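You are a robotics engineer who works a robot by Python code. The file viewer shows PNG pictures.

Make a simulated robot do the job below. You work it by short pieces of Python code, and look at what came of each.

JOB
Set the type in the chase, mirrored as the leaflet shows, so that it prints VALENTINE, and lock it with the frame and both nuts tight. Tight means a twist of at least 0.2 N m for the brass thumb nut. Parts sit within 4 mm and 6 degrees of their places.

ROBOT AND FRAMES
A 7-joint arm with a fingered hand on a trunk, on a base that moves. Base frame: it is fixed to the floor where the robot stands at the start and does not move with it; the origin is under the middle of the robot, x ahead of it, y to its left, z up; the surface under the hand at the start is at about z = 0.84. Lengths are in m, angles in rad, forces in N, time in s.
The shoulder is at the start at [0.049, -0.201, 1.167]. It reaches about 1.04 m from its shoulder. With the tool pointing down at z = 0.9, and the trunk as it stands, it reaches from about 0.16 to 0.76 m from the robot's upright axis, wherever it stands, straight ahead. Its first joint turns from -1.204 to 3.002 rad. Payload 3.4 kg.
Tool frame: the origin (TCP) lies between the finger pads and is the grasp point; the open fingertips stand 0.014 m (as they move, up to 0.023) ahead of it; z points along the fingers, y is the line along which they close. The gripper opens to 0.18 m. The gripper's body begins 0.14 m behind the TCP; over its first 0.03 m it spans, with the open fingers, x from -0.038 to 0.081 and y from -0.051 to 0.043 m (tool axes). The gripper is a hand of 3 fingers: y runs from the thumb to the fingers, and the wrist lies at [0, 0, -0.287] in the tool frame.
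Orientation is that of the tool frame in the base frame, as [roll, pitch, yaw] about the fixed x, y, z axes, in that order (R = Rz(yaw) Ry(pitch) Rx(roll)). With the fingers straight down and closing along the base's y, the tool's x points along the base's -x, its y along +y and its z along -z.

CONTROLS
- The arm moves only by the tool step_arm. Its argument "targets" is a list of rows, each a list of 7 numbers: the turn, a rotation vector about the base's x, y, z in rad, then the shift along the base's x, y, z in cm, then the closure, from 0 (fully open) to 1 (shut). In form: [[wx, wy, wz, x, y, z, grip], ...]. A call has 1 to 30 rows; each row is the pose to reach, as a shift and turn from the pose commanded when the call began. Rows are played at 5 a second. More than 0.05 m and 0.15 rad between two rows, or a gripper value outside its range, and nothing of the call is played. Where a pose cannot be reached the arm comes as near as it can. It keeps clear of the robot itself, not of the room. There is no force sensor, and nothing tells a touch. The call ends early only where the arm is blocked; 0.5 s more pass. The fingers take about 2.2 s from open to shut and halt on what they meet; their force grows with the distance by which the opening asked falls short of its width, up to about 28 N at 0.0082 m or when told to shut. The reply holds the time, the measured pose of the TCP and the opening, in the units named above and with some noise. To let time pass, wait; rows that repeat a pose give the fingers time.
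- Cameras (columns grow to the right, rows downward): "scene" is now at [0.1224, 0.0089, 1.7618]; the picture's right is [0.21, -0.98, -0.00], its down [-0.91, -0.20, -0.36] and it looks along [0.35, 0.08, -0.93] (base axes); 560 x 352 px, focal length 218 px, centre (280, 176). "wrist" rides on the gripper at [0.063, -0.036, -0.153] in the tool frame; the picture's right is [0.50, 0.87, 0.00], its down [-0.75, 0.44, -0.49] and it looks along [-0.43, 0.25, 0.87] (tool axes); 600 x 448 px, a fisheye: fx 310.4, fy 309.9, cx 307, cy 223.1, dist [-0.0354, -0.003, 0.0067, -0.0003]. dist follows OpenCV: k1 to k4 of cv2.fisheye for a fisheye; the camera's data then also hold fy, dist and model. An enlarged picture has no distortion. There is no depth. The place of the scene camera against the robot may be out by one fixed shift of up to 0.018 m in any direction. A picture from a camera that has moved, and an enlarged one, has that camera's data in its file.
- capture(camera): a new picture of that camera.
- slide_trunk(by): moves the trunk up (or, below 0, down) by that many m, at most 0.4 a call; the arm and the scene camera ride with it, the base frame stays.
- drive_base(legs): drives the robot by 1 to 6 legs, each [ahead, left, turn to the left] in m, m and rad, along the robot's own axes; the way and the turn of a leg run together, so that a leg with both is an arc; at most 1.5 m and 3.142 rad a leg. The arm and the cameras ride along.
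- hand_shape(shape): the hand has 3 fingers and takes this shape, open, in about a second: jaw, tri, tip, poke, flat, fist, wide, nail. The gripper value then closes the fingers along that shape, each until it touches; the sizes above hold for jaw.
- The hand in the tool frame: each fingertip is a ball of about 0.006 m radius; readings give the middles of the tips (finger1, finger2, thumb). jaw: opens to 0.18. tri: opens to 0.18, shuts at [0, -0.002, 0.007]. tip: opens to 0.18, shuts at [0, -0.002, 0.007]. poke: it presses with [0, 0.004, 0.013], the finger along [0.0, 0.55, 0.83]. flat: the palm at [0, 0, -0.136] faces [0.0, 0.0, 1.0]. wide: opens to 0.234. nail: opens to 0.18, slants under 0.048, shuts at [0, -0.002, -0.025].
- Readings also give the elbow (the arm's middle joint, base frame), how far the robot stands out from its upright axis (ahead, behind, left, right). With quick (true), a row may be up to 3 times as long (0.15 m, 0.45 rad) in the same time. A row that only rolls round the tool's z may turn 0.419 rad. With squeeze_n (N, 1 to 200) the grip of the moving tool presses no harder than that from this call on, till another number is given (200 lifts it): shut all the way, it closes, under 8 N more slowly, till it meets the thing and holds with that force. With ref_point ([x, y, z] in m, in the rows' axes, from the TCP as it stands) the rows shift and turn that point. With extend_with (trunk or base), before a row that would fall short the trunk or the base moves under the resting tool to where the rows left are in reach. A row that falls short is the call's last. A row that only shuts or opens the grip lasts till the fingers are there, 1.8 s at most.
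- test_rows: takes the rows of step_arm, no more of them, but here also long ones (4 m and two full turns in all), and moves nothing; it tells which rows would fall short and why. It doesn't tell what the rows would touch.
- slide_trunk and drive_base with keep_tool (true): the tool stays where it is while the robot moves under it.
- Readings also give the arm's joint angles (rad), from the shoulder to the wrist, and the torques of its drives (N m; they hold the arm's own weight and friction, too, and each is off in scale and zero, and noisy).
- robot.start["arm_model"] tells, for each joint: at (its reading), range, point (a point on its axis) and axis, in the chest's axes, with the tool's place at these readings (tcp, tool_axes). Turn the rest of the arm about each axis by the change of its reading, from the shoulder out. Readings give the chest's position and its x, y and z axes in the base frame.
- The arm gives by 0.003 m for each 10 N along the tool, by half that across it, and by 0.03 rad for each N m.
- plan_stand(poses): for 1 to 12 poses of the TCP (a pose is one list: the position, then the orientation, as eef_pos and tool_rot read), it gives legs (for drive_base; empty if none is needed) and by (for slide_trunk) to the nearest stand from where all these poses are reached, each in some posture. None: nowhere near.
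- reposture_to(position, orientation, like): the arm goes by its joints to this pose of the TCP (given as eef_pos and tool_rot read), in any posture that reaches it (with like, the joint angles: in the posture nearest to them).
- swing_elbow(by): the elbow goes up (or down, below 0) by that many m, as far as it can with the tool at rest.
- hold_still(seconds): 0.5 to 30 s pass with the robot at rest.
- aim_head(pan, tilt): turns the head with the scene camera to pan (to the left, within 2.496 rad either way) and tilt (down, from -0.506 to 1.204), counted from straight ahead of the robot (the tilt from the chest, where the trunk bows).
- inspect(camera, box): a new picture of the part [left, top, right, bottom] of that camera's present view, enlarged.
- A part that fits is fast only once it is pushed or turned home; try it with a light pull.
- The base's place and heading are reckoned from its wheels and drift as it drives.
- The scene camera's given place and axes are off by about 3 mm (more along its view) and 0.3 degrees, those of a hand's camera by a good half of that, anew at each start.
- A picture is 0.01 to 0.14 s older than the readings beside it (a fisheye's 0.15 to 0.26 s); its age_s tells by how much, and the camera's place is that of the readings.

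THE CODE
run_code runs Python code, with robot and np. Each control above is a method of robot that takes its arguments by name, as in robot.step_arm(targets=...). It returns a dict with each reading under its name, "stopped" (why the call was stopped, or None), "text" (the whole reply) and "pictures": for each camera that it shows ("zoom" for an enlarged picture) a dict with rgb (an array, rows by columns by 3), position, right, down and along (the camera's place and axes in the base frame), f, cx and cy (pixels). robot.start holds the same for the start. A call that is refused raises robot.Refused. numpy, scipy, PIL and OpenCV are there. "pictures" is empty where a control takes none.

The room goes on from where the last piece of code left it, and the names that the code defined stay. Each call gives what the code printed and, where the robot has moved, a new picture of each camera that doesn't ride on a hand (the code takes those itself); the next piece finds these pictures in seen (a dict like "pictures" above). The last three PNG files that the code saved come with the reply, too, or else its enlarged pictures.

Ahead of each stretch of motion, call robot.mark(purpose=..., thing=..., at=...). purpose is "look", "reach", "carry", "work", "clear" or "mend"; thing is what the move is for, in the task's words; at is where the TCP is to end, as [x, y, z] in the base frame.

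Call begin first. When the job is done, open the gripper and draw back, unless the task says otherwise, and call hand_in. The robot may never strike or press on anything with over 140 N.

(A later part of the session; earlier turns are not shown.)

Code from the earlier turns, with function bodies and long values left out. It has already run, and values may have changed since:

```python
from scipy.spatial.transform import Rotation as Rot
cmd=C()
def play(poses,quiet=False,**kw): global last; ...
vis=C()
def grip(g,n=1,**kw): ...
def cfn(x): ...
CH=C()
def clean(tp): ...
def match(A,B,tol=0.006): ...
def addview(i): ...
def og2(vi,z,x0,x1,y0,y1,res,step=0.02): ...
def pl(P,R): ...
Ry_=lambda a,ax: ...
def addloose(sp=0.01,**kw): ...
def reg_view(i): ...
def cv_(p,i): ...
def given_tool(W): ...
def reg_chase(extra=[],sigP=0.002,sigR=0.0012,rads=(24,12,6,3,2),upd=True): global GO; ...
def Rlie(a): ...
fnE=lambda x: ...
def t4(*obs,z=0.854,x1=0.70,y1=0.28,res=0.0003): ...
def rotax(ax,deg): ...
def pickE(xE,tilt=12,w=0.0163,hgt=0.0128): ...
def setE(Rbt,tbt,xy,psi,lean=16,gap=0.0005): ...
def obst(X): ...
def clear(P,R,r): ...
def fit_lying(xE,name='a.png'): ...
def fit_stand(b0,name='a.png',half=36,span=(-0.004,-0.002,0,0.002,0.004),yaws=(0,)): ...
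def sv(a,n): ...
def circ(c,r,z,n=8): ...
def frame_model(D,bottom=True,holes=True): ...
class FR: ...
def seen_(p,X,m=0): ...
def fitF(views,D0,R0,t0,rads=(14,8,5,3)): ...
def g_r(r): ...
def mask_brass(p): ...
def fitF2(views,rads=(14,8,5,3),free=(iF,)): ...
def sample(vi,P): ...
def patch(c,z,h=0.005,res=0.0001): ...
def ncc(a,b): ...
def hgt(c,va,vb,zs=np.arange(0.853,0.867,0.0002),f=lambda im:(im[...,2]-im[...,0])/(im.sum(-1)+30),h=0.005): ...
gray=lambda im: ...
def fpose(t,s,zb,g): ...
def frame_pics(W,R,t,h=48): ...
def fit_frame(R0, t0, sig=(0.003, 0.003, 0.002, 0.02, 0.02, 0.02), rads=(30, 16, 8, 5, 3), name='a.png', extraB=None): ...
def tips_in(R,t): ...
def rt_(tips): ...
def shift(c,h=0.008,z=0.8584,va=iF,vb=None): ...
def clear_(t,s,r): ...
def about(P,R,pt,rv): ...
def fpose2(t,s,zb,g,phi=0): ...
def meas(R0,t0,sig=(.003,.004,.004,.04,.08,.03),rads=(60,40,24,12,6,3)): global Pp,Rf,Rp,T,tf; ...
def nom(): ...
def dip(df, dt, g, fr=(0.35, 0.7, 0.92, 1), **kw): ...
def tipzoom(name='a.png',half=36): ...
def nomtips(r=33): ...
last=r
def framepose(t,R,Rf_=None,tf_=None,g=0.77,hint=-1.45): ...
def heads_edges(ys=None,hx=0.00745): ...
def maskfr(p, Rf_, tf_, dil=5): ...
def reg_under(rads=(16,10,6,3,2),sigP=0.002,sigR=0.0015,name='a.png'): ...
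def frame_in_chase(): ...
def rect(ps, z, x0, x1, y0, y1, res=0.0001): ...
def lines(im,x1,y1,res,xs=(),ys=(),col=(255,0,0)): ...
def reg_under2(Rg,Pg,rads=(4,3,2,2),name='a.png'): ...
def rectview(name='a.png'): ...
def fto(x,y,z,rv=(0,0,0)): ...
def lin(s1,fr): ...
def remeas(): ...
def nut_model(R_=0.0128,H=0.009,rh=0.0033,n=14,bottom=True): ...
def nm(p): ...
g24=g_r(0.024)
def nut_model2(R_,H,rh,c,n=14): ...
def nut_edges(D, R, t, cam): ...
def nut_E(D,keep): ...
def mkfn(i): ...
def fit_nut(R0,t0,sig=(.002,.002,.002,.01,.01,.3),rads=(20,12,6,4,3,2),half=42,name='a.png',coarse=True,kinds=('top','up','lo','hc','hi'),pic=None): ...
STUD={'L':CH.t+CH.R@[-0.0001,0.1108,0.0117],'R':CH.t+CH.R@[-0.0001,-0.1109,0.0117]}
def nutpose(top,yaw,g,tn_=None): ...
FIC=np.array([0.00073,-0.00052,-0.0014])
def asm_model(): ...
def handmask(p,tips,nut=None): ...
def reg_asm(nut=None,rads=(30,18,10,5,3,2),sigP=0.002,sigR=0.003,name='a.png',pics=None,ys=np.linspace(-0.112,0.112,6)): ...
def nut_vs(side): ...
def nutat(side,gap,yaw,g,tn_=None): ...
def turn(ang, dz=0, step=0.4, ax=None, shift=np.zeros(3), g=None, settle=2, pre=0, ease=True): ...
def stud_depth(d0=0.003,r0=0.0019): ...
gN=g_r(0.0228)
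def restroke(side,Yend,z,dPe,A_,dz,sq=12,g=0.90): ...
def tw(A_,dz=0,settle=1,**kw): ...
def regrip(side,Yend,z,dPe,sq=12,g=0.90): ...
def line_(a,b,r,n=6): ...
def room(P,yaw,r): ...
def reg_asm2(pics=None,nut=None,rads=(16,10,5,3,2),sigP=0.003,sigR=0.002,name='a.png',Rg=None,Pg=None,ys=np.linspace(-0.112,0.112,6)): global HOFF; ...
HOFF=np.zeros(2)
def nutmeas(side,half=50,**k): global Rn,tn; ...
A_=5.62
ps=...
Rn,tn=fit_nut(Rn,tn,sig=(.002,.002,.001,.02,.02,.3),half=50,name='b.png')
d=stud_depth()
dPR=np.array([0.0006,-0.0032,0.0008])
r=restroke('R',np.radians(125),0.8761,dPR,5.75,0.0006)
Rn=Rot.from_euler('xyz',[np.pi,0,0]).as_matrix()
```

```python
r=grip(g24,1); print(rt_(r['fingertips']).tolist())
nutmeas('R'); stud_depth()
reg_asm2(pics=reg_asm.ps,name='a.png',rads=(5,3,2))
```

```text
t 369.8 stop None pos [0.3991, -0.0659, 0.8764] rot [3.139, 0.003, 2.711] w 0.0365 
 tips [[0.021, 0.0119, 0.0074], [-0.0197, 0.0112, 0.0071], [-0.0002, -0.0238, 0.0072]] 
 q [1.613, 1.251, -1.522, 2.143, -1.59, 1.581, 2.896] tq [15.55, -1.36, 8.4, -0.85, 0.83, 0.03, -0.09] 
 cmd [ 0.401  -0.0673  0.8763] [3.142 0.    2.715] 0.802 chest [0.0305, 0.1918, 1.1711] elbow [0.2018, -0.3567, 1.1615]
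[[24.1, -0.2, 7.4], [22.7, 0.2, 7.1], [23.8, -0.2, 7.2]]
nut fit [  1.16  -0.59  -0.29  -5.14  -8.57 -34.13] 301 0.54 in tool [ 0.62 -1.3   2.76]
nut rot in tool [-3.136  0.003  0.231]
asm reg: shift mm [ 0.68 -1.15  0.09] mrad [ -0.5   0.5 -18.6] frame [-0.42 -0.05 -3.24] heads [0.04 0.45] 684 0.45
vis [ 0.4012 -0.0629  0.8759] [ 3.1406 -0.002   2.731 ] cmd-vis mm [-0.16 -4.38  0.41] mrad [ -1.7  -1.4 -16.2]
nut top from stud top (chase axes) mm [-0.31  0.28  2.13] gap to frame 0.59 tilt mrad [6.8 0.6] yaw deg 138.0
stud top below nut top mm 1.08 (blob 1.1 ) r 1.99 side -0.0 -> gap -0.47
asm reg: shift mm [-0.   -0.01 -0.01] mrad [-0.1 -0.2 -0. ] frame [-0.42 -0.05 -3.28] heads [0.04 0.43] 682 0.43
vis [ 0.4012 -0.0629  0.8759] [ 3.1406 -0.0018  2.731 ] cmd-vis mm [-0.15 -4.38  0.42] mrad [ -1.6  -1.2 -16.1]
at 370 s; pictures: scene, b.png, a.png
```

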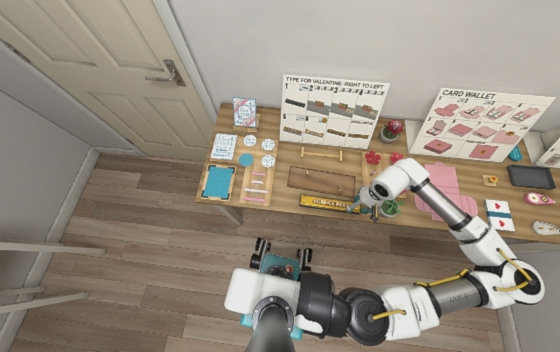

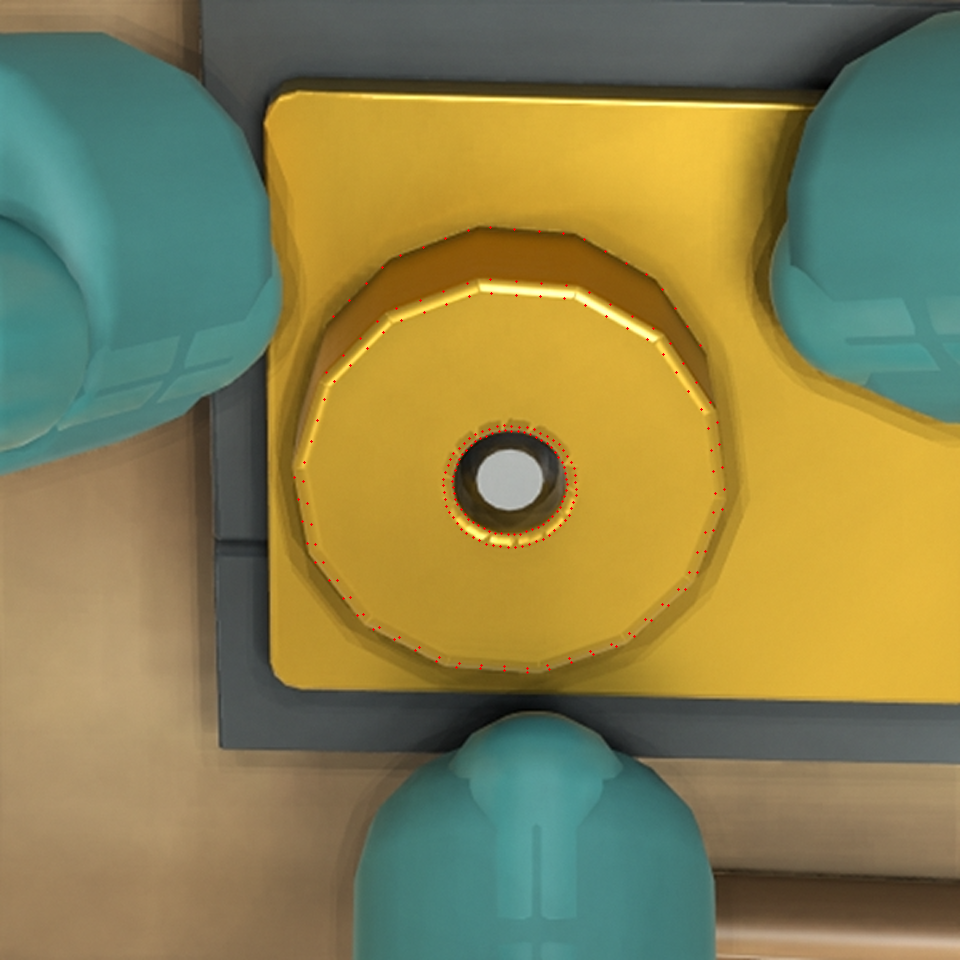

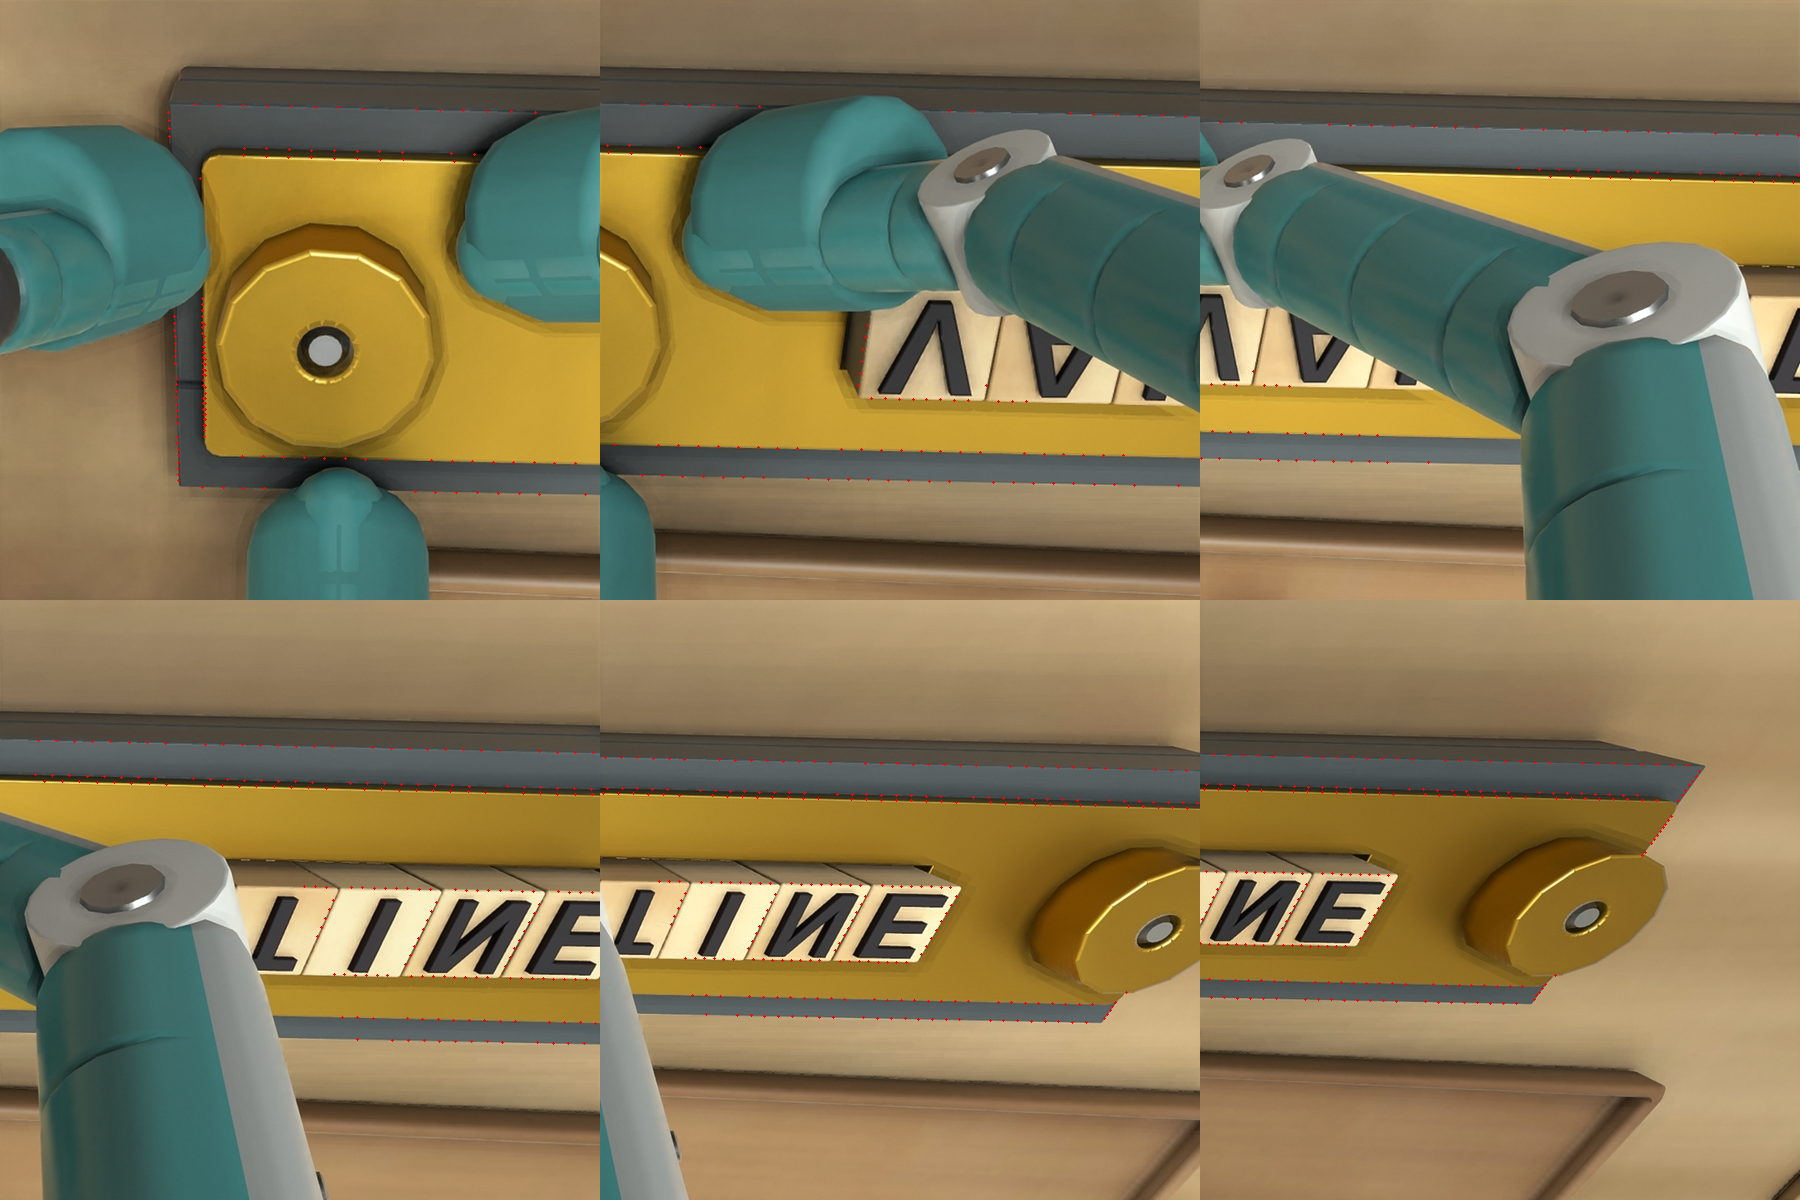

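```python
sh=cmd.R@np.array([tn[0]+0.0002,tn[1]-0.0001,0.0003]); print(sh)
play(turn(-2.4,step=0.415,ax=np.zeros(3),shift=sh,g=gN,settle=2),quiet=True); cmd.yaw+=2.4
print('open',last['joint torques'],last['eef_pos'],rt_(last['fingertips']).tolist())
Rn,tn=fit_nut(Rot.from_euler('xyz',[np.pi,0,0]).as_matrix(),np.array([0,0,0.0025]),sig=(.002,.002,.001,.005,.005,.3),half=50,name='b.png')
if np.hypot(*tn[:2])<0.0013:
    r=grip(0.87,1,squeeze_n=30,quiet=True); print('touch',r['joint torques'],rt_(r['fingertips']).tolist())
    r=grip(0.94,1,squeeze_n=30,quiet=True); print('shut',r['joint torques'],rt_(r['fingertips']).tolist())
    r=tw(0.40)
    nutmeas('R'); stud_depth()
```

```text
[-0.00132844 -0.00093159 -0.0003    ]
open [14.17, -0.1, 7.74, -1.48, 0.44, 0.33, -0.15] [0.3978, -0.0661, 0.8761] [[22.8, 0.2, 7.0], [23.3, 0.8, 7.8], [23.0, -0.5, 7.0]]
nut fit [ 1.23  1.5  -1.2  -2.91  0.97 69.89] 341 0.79 in tool [ 1.23 -1.5   3.7 ]
at 372 s; pictures: scene, b.png
```

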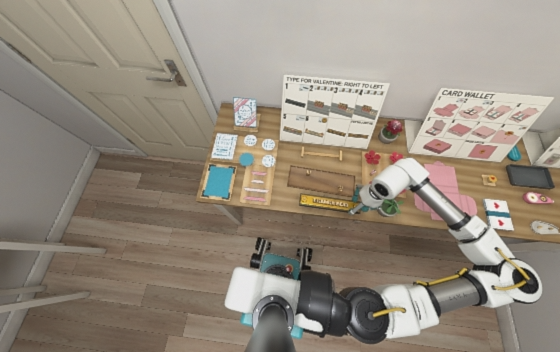

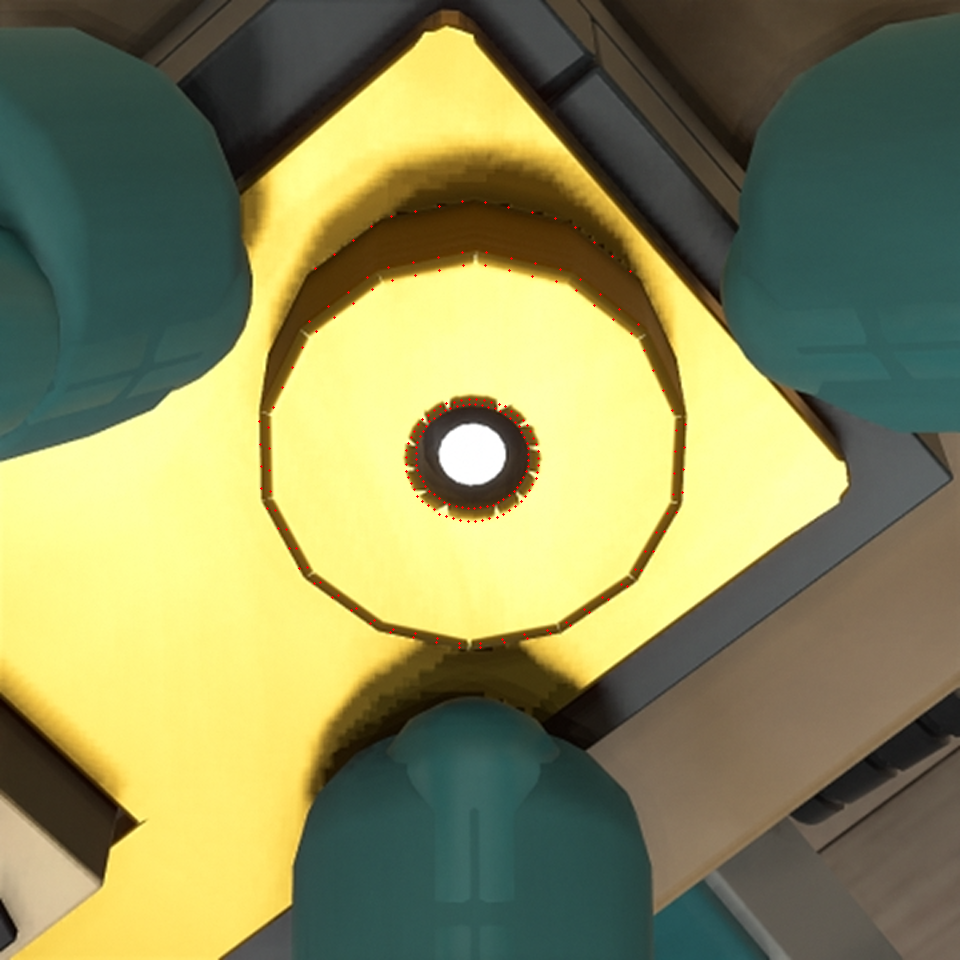

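```python
P1=cmd.P+cmd.R@np.array([tn[0]*0.85,tn[1]*0.85,-0.0013])
r=play([(P1,cmd.R,gN)]*3,quiet=True); print('open',last['joint torques'],last['eef_pos'],rt_(last['fingertips']).tolist())
Rn,tn=fit_nut(Rn,np.array([0,0,0.004]),sig=(.002,.002,.001,.005,.005,.3),half=50,name='b.png')
reg_asm2(nut=(Rn,tn),name='a.png',rads=(30,24,16,10,5,3,2)); nut_vs('R'); stud_depth()
```

```text
open [16.27, -0.87, 8.39, -1.18, 0.66, 0.12, -0.05] [0.3978, -0.067, 0.8764] [[22.8, 0.2, 7.0], [23.0, -2.3, 8.2], [23.0, -0.5, 7.0]]
nut fit [ 0.57  1.01  0.1   1.07  1.51 -4.76] 331 0.77 in tool [ 0.5  -1.05  3.9 ]
asm reg: shift mm [-1.47  0.16  0.15] mrad [-2.3  2.1  9. ] frame [-0.28  0.08 -1.86] heads [-0.05  0.51] 518 0.5
vis [ 0.3999 -0.0642  0.877 ] [ 3.1383  0.0008 -1.1432] cmd-vis mm [ 1.32 -4.53  0.27] mrad [  0.6  -3.3 -25.1]
nut top from stud top (chase axes) mm [ 0.67 -0.14  2.13] gap to frame 0.58 tilt mrad [ 6.  -1.4] yaw deg -67.1
stud top below nut top mm 0.96 (blob 1.0 ) r 2.01 side 0.01 -> gap -0.59
at 373 s; pictures: scene, b.png, a.png
```

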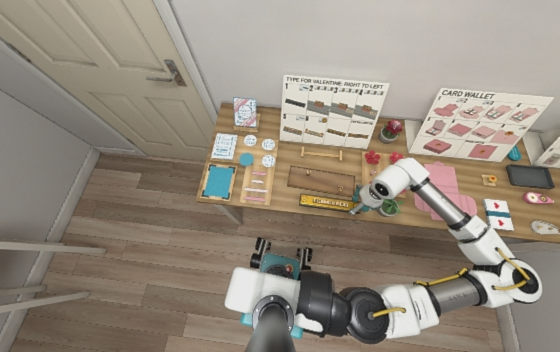

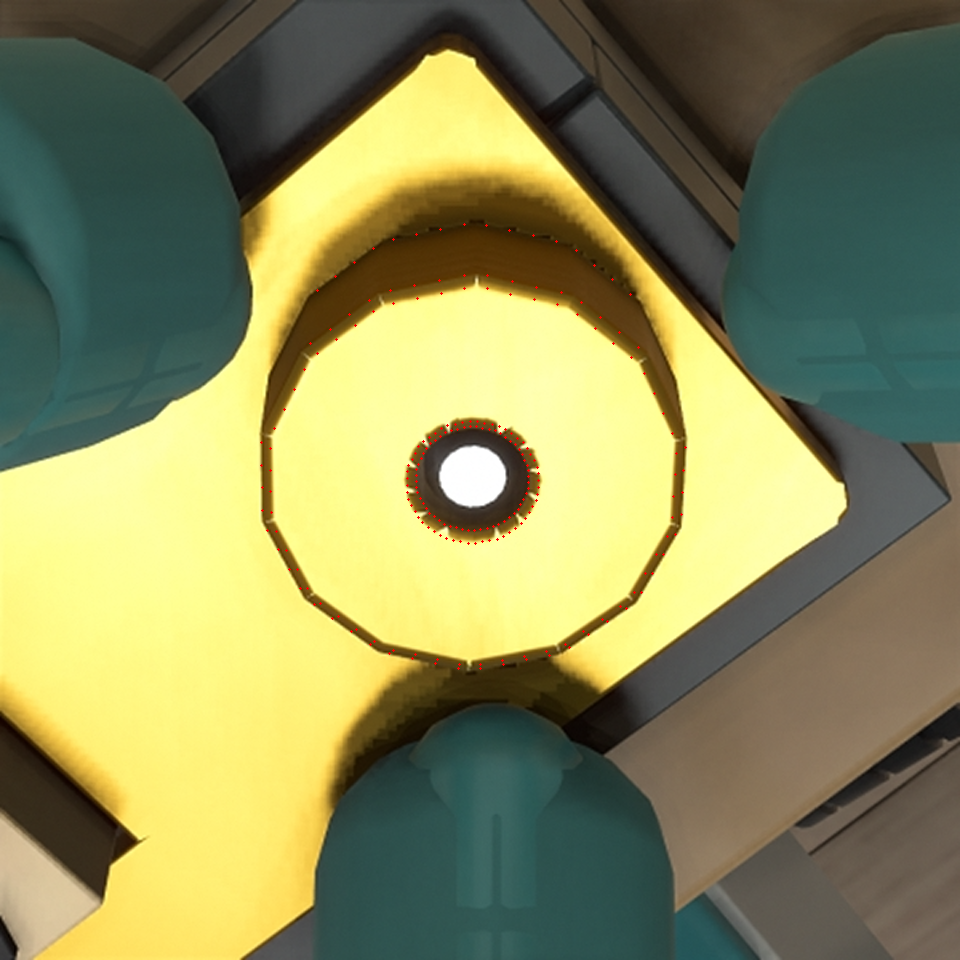

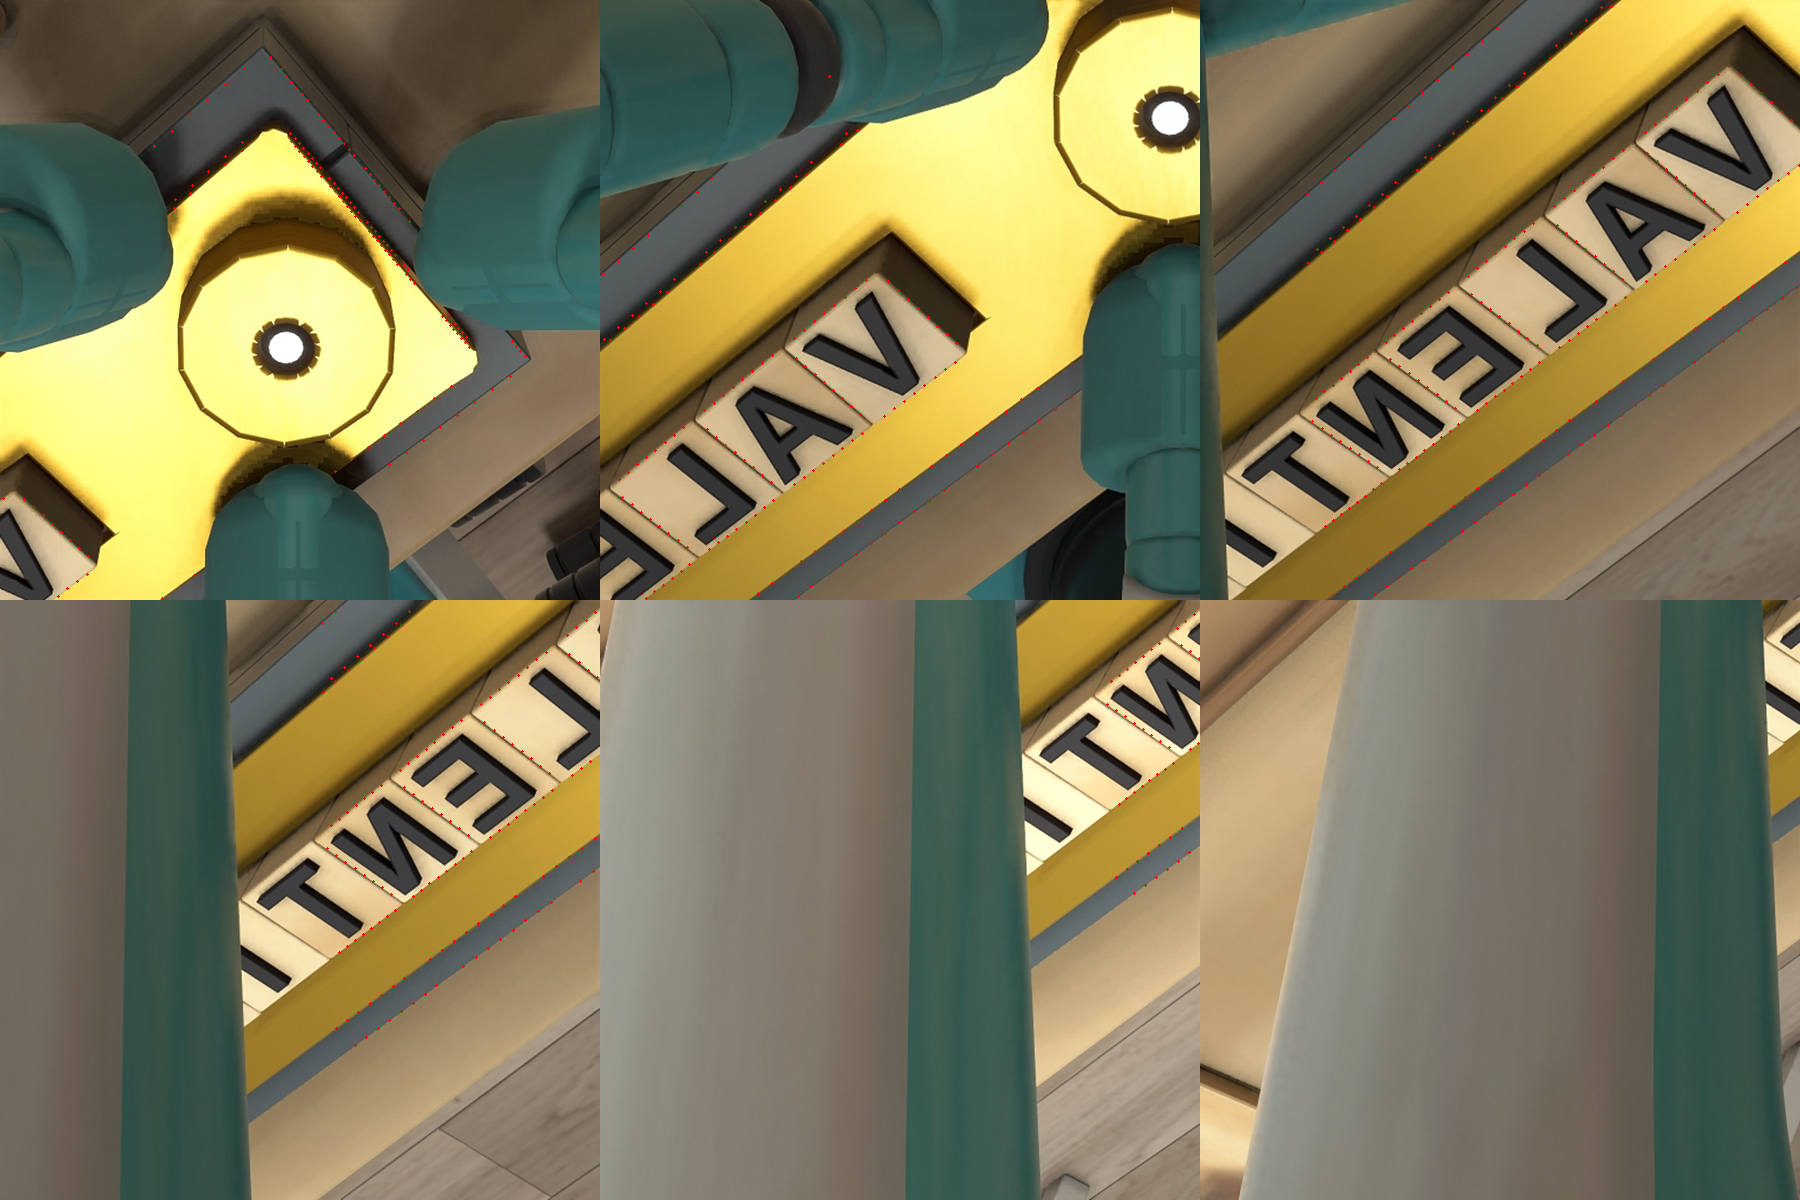

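```python
g20=g_r(0.0200)
P1=cmd.P+cmd.R@np.array([tn[0]*0.6,tn[1]*0.6,-0.0006])
r=play([(P1,cmd.R,gN),(P1,cmd.R,g20)],quiet=True); print('near',last['joint torques'],last['eef_pos'],rt_(last['fingertips']).tolist())
Rn,tn=fit_nut(Rn,tn,sig=(.002,.002,.001,.005,.005,.3),half=50,name='b.png')
```

```text
near [15.98, -0.93, 9.0, -0.6, 0.97, 0.03, -0.08] [0.4, -0.0678, 0.8768] [[20.7, -0.7, 8.5], [22.0, -0.1, 7.9], [20.6, -0.5, 7.3]]
nut fit [-0.9  -1.   -0.89  1.91  0.58  6.38] 340 0.79 in tool [-0.34  0.01  4.79]
at 374 s; pictures: scene, b.png
```

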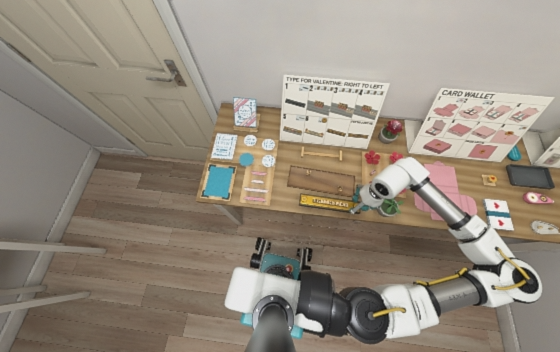

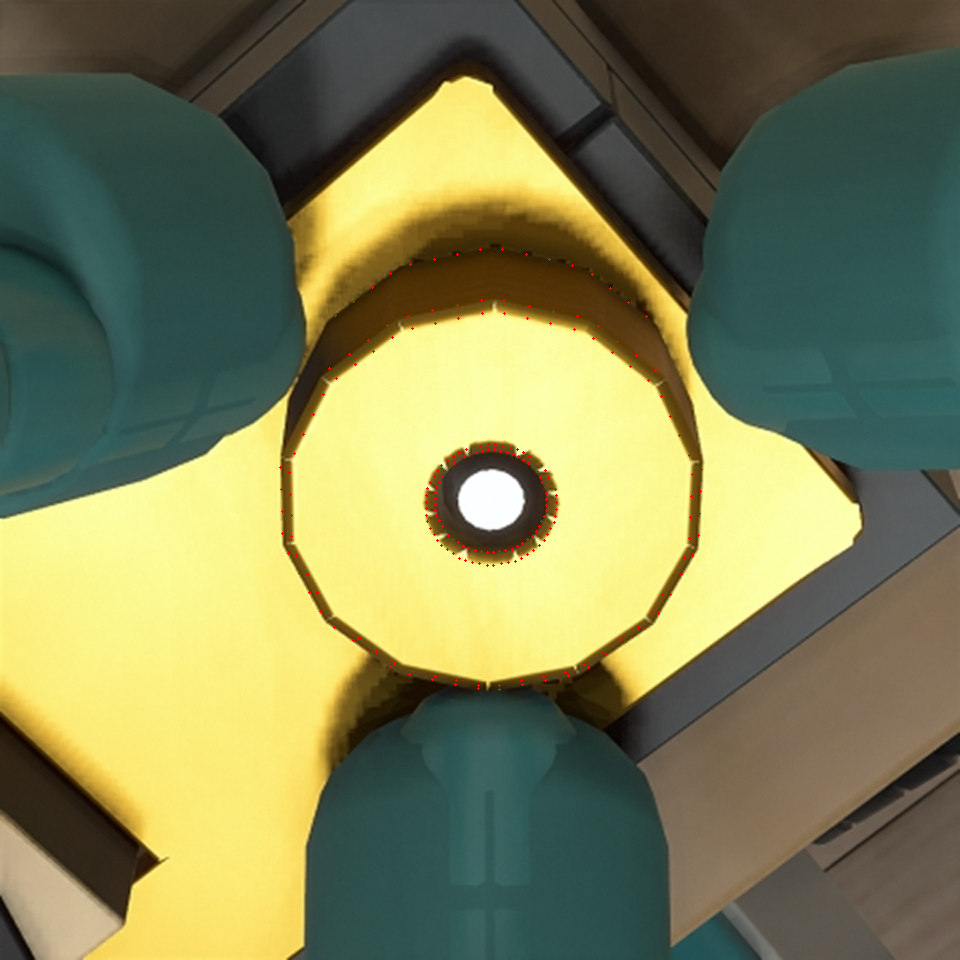

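```python
P1=cmd.P+[0,0,-0.0009]
r=play([(P1,cmd.R,g20),(P1,cmd.R,0.94)],quiet=True,squeeze_n=30); print('shut',last['joint torques'],last['eef_pos'],rt_(last['fingertips']).tolist())
def nutyaw():
    R=CH.R.T@vis.R@Rn; return round(np.degrees(np.arctan2(R[1,0],R[0,0]))%(360/14),1)
print(nutyaw())
r=tw(0.40)
nutmeas('R'); stud_depth(); print(nutyaw())
```

```text
shut [15.0, 0.31, 7.75, 0.57, 1.62, 0.76, -0.06] [0.3992, -0.0682, 0.8756] [[12.7, -0.0, 6.4], [14.6, -1.1, 6.5], [10.5, -0.2, 4.5]]
10.5
t 376.2 j7 0.883 tq [13.53, -1.44, 5.86, -0.12, 1.54, 0.8, 0.17] tips [[13.5, -2.4, 6.7], [14.3, -6.0, 7.2], [8.7, 0.1, 2.9]] yaw err 0.005 None
nut fit [   0.59   -2.19   -1.07   -7.11    6.95 -203.54] 213 0.84 in tool [0.41 2.15 5.86]
nut rot in tool [ 3.133 -0.009  0.132]
asm reg: shift mm [ 0.83  1.26 -1.76] mrad [11.3 -2.4 12. ] frame [-1.03  0.04 -9.38] heads [0.87 2.41] 810 0.87
vis [ 0.4015 -0.0629  0.875 ] [ 3.1411  0.0106 -1.5312] cmd-vis mm [ 0.49 -5.79  2.03] mrad [-10.6  -0.8 -37.2]
nut top from stud top (chase axes) mm [-1.01  0.84 -1.9 ] gap to frame -3.44 tilt mrad [  7.1 -20.7] yaw deg -100.6
stud top below nut top mm 0.71 (blob 0.8 ) r 2.0 side -0.02 -> gap -0.84
2.3
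at 376 s; pictures: scene, b.png
```

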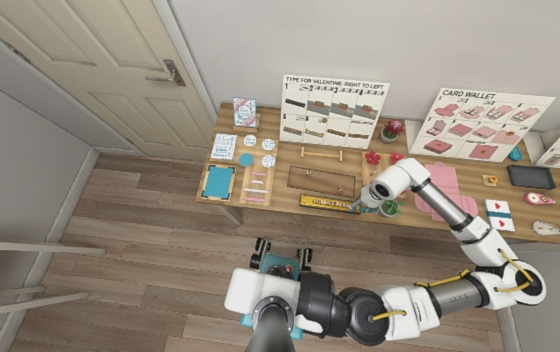

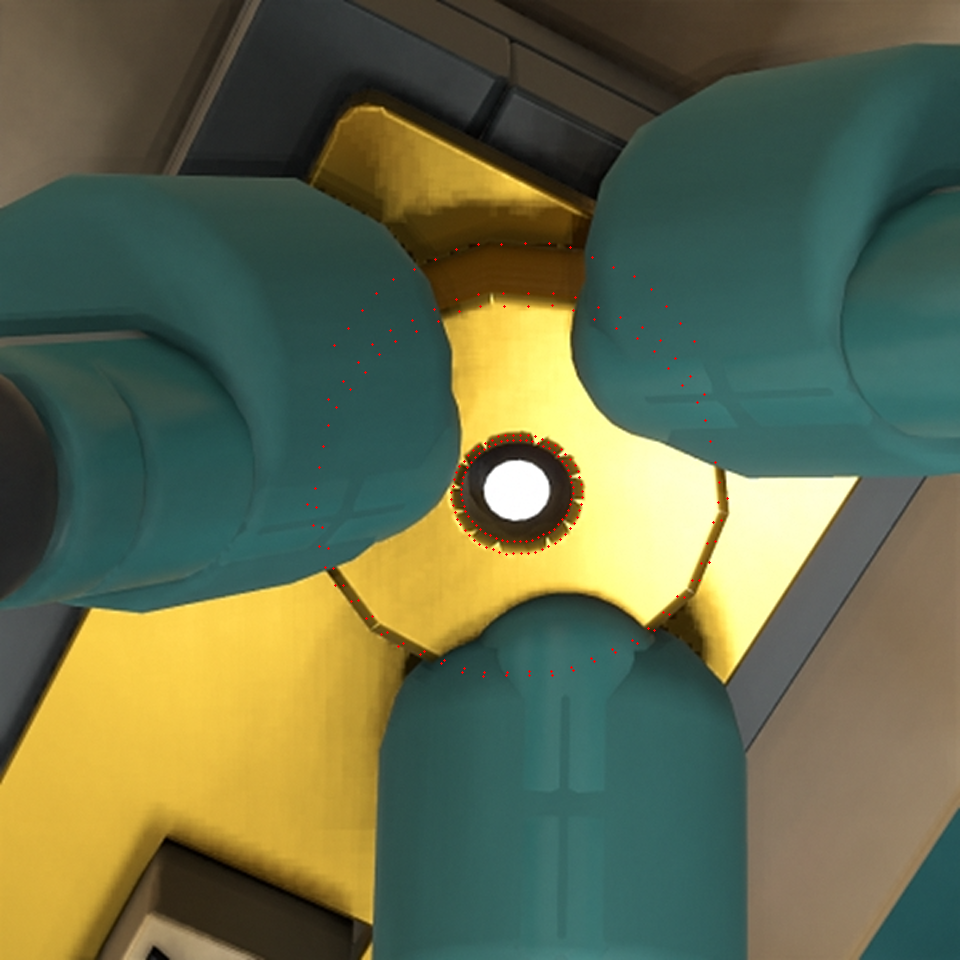

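```python
robot.mark(purpose='mend',thing='second brass thumb nut',at=[float(v) for v in STUD['R']+[0,0,0.004]])
r=grip(g_r(0.022),2,quiet=True); print('open',last['time_s'],last['joint torques'],last['eef_pos'],rt_(last['fingertips']).tolist())
Rn,tn=fit_nut(Rot.from_euler('xyz',[np.pi,0,0]).as_matrix(),np.array([0,0,0.0035]),sig=(.002,.002,.001,.005,.005,.3),half=50,name='b.png')
FIC[:]=[-0.0003,0,-0.002]; HOFF[:]=[0,0.0004]; vis.dR=Rot.from_rotvec([0,-0.002,-0.025]).as_matrix(); vis.dP=np.array([0.001,-0.0048,0.0003])
reg_asm2(nut=(Rn,tn),name='a.png',rads=(30,24,16,10,5,3,2)); nut_vs('R'); stud_depth(); print(nutyaw())
```

```text
open 377.8 [16.61, -1.85, 8.73, -0.93, 0.99, 0.04, -0.01] [0.4, -0.0677, 0.8762] [[22.3, -0.4, 7.2], [21.9, -0.7, 6.1], [22.8, -0.9, 7.2]]
nut fit [  -0.31   -0.67   -0.14   -3.77   11.47 -228.65] 347 0.84 in tool [-0.31  0.67  3.64]
asm reg: shift mm [-0.65 -0.85  0.05] mrad [-0.1 -5.9 -6.7] frame [-1.4  -0.   -5.42] heads [0.16 0.66] 936 0.68
vis [ 0.4003 -0.0648  0.8768] [-3.1377 -0.0002 -1.5501] cmd-vis mm [ 1.65 -3.95  0.25] mrad [  0.2   3.9 -18.3]
nut top from stud top (chase axes) mm [-0.79 -0.31  2.11] gap to frame 0.57 tilt mrad [ -1.  -11.2] yaw deg -107.2
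stud top below nut top mm 0.79 (blob 0.8 ) r 2.01 side -0.03 -> gap -0.76
21.4
at 378 s; pictures: scene, b.png, a.png
```

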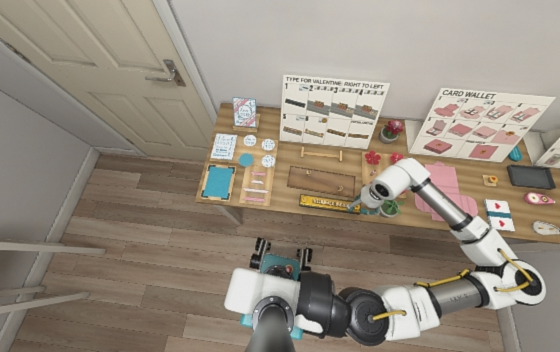

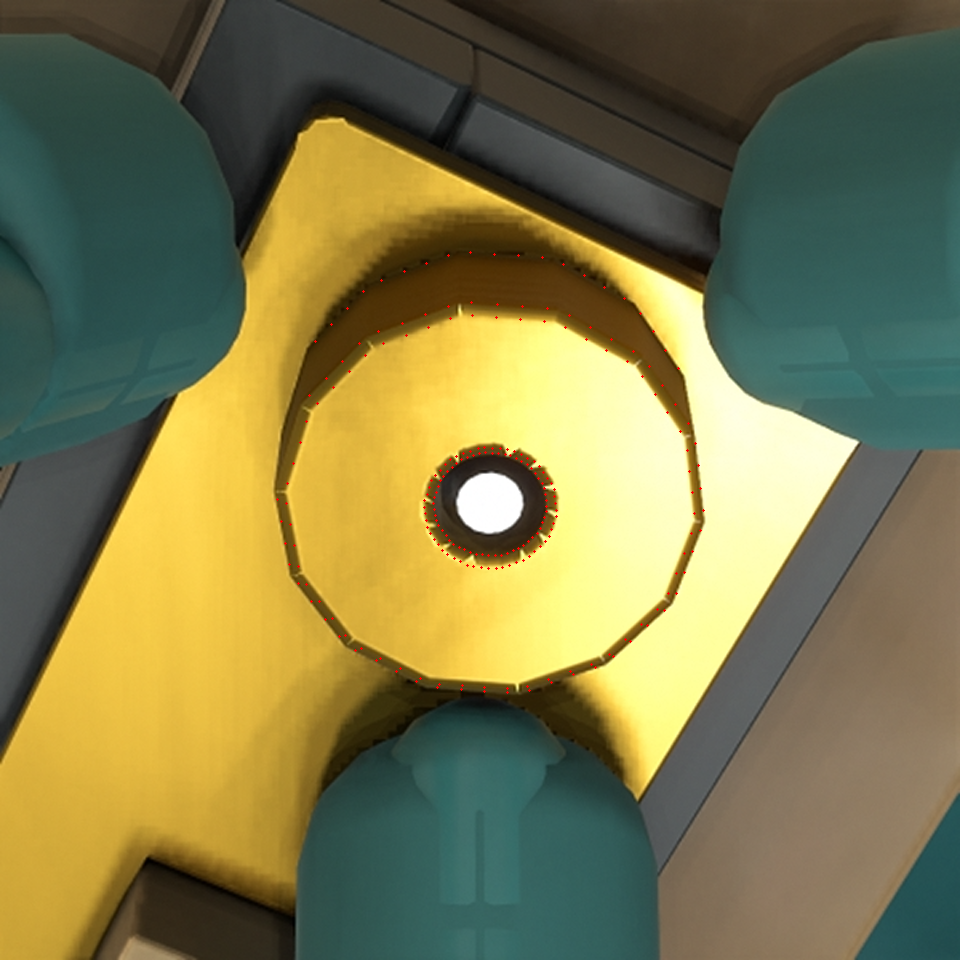

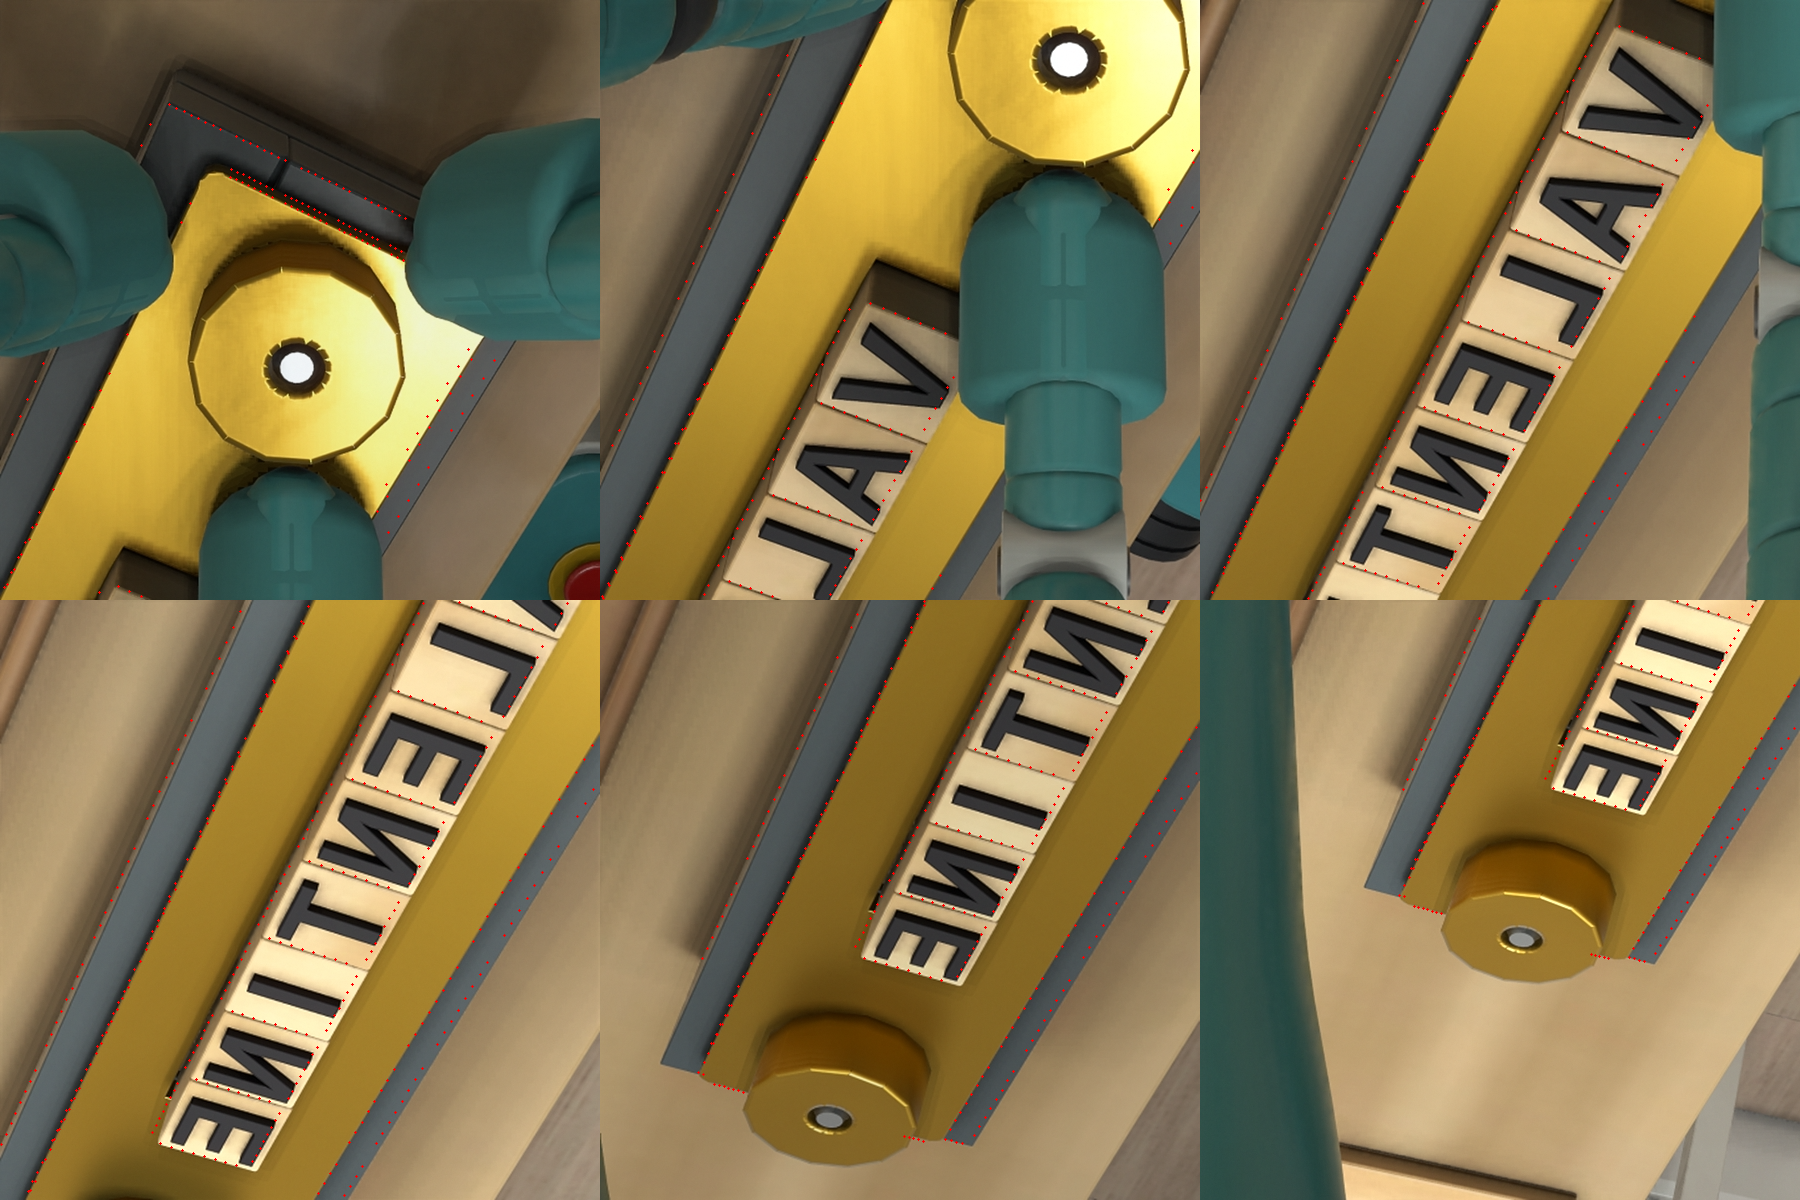

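```python
y_before=Rot.from_matrix(cmd.R@Rn).as_euler('xyz')[2]
P1=cmd.P+cmd.R@np.array([tn[0]*0.7,tn[1]*0.7,0.0005]); P2=P1-[0,0,0.0009]
r=play([(P1,cmd.R,g20),(P2,cmd.R,g20),(P2,cmd.R,g20)],quiet=True); print('near',last['joint torques'],last['eef_pos'],rt_(last['fingertips']).tolist())
Rn,tn=fit_nut(Rn,tn,sig=(.002,.002,.001,.005,.005,.3),half=50,name='a.png')
r=grip(0.915,1,quiet=True,squeeze_n=22); print('shut',last['joint torques'],last['eef_pos'],rt_(last['fingertips']).tolist())
Rn,tn=fit_nut(Rn,tn,sig=(.002,.002,.001,.005,.005,.3),half=50,name='b.png')
```

```text
near [15.78, -0.67, 8.78, -0.82, 0.69, 0.03, -0.07] [0.3989, -0.0677, 0.8762] [[17.6, 1.3, 6.2], [18.4, -0.3, 7.1], [18.7, 0.2, 6.2]]
nut fit [  0.08   1.06   0.44  -8.88   6.75 -27.  ] 317 0.84 in tool [ 0.02 -0.35  3.21]
shut [15.46, -1.39, 8.78, -0.25, 1.29, 0.0, -0.07] [0.3993, -0.0681, 0.8759] [[14.2, 0.4, 6.4], [16.3, -1.0, 6.5], [15.0, -0.5, 5.9]]
nut fit [-0.48 -0.63 -0.36 -3.92  6.13 76.36] 267 0.83 in tool [-0.61  0.14  3.55]
at 381 s; pictures: scene, a.png, b.png
```

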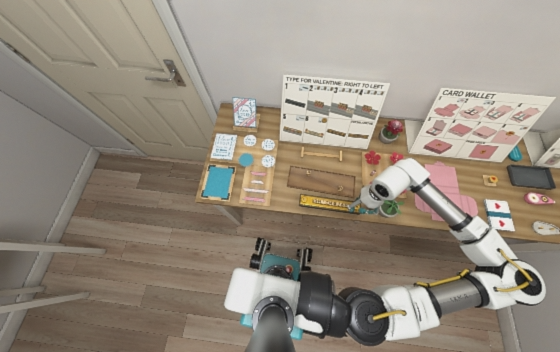

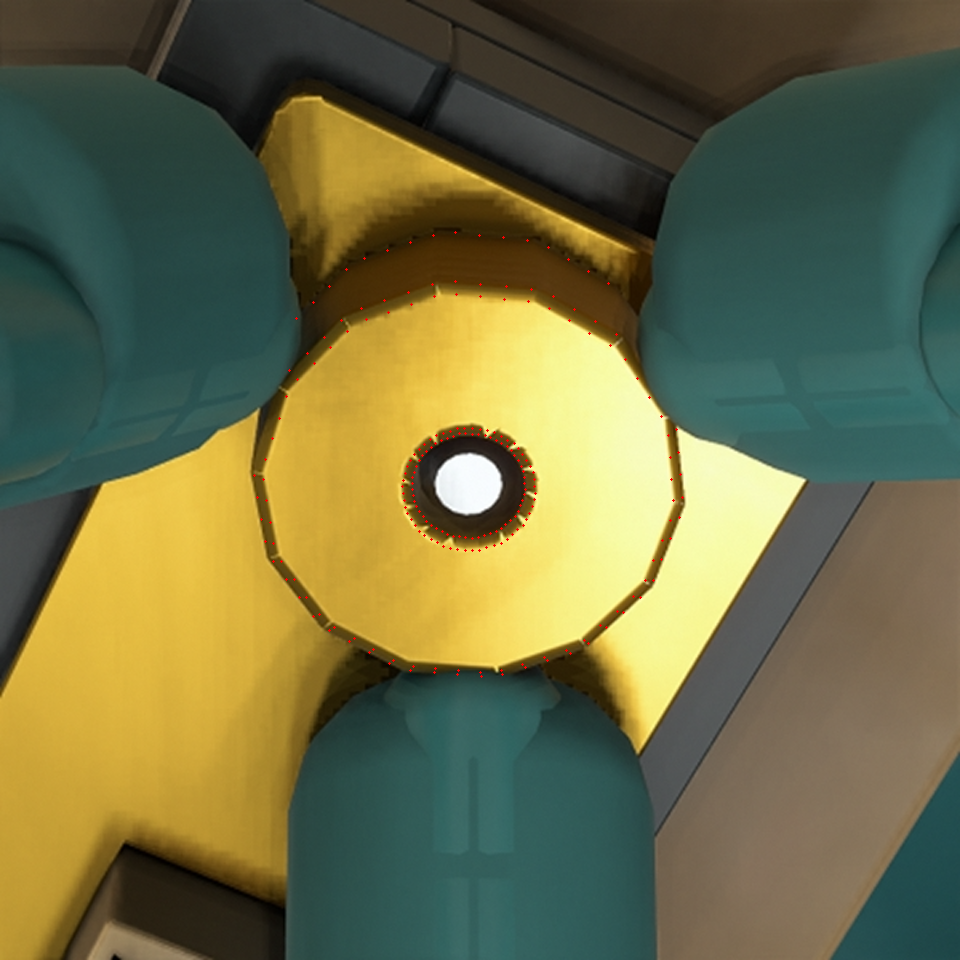

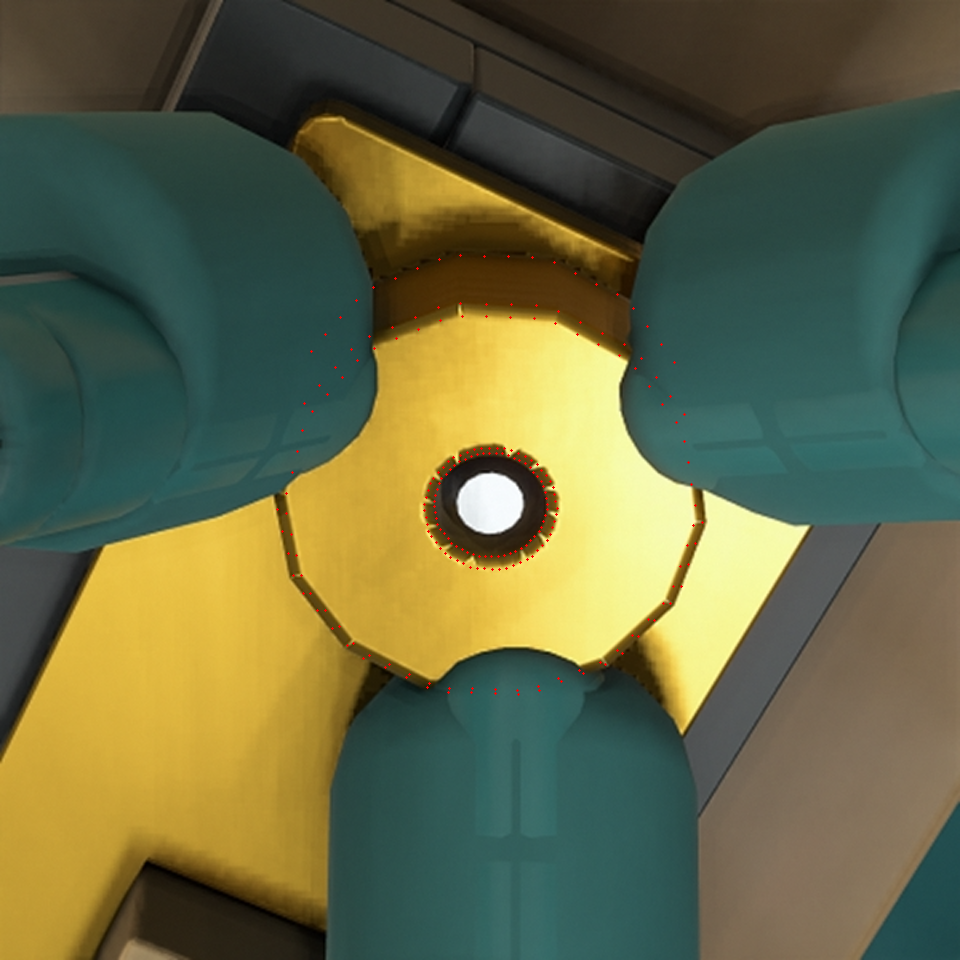

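```python
def vyaw():
    global Rn,tn
    Rn,tn=fit_nut(Rot.from_euler('xyz',[np.pi,0,0]).as_matrix(),np.array([tn[0],tn[1],0.003]),sig=(.002,.002,.001,.005,.005,.3),half=50,name='b.png')
    R=Rot.from_euler('xyz',last['tool_rot']).as_matrix()@Rn; y=round(np.degrees(np.arctan2(R[1,0],R[0,0]))%(360/14),1); print('nut yaw',y); return y
vyaw()
for A_ in (0.40,0.30):
    r=tw(A_); vyaw()
    if r['joint torques'][6]>0.3 or rt_(r['fingertips'])[:,0].min()<11.5: break
stud_depth()
```

```text
nut fit [  0.18   0.08  -0.17  -2.77   6.43 -84.11] 265 0.85 in tool [-0.43  0.06  3.17]
nut yaw 8.0
t 381.7 j7 1.283 tq [15.31, 1.05, 8.84, -1.56, 0.51, 0.94, 0.13] tips [[16.0, -4.3, 5.1], [13.8, -5.3, 5.7], [15.7, 0.3, 5.5]] yaw err 0.003 None
nut fit [ 2.58  0.25 -0.28 -1.85  1.2  96.13] 254 0.85 in tool [ 2.15 -0.19  3.28]
nut yaw 21.5
t 382.8 j7 1.59 tq [16.6, -0.81, 9.3, -2.24, -0.02, -0.22, 0.25] tips [[14.0, 0.8, 5.9], [15.1, 0.8, 6.3], [13.9, 0.1, 5.0]] yaw err 0.001 None
nut fit [  -2.44    1.33    0.6    -1.45    2.34 -123.54] 202 0.76 in tool [-0.29 -1.51  2.4 ]
nut yaw 17.3
stud top below nut top mm 0.23 (blob 0.2 ) r 2.0 side -0.09 -> gap -1.32
at 383 s; pictures: scene, b.png
```

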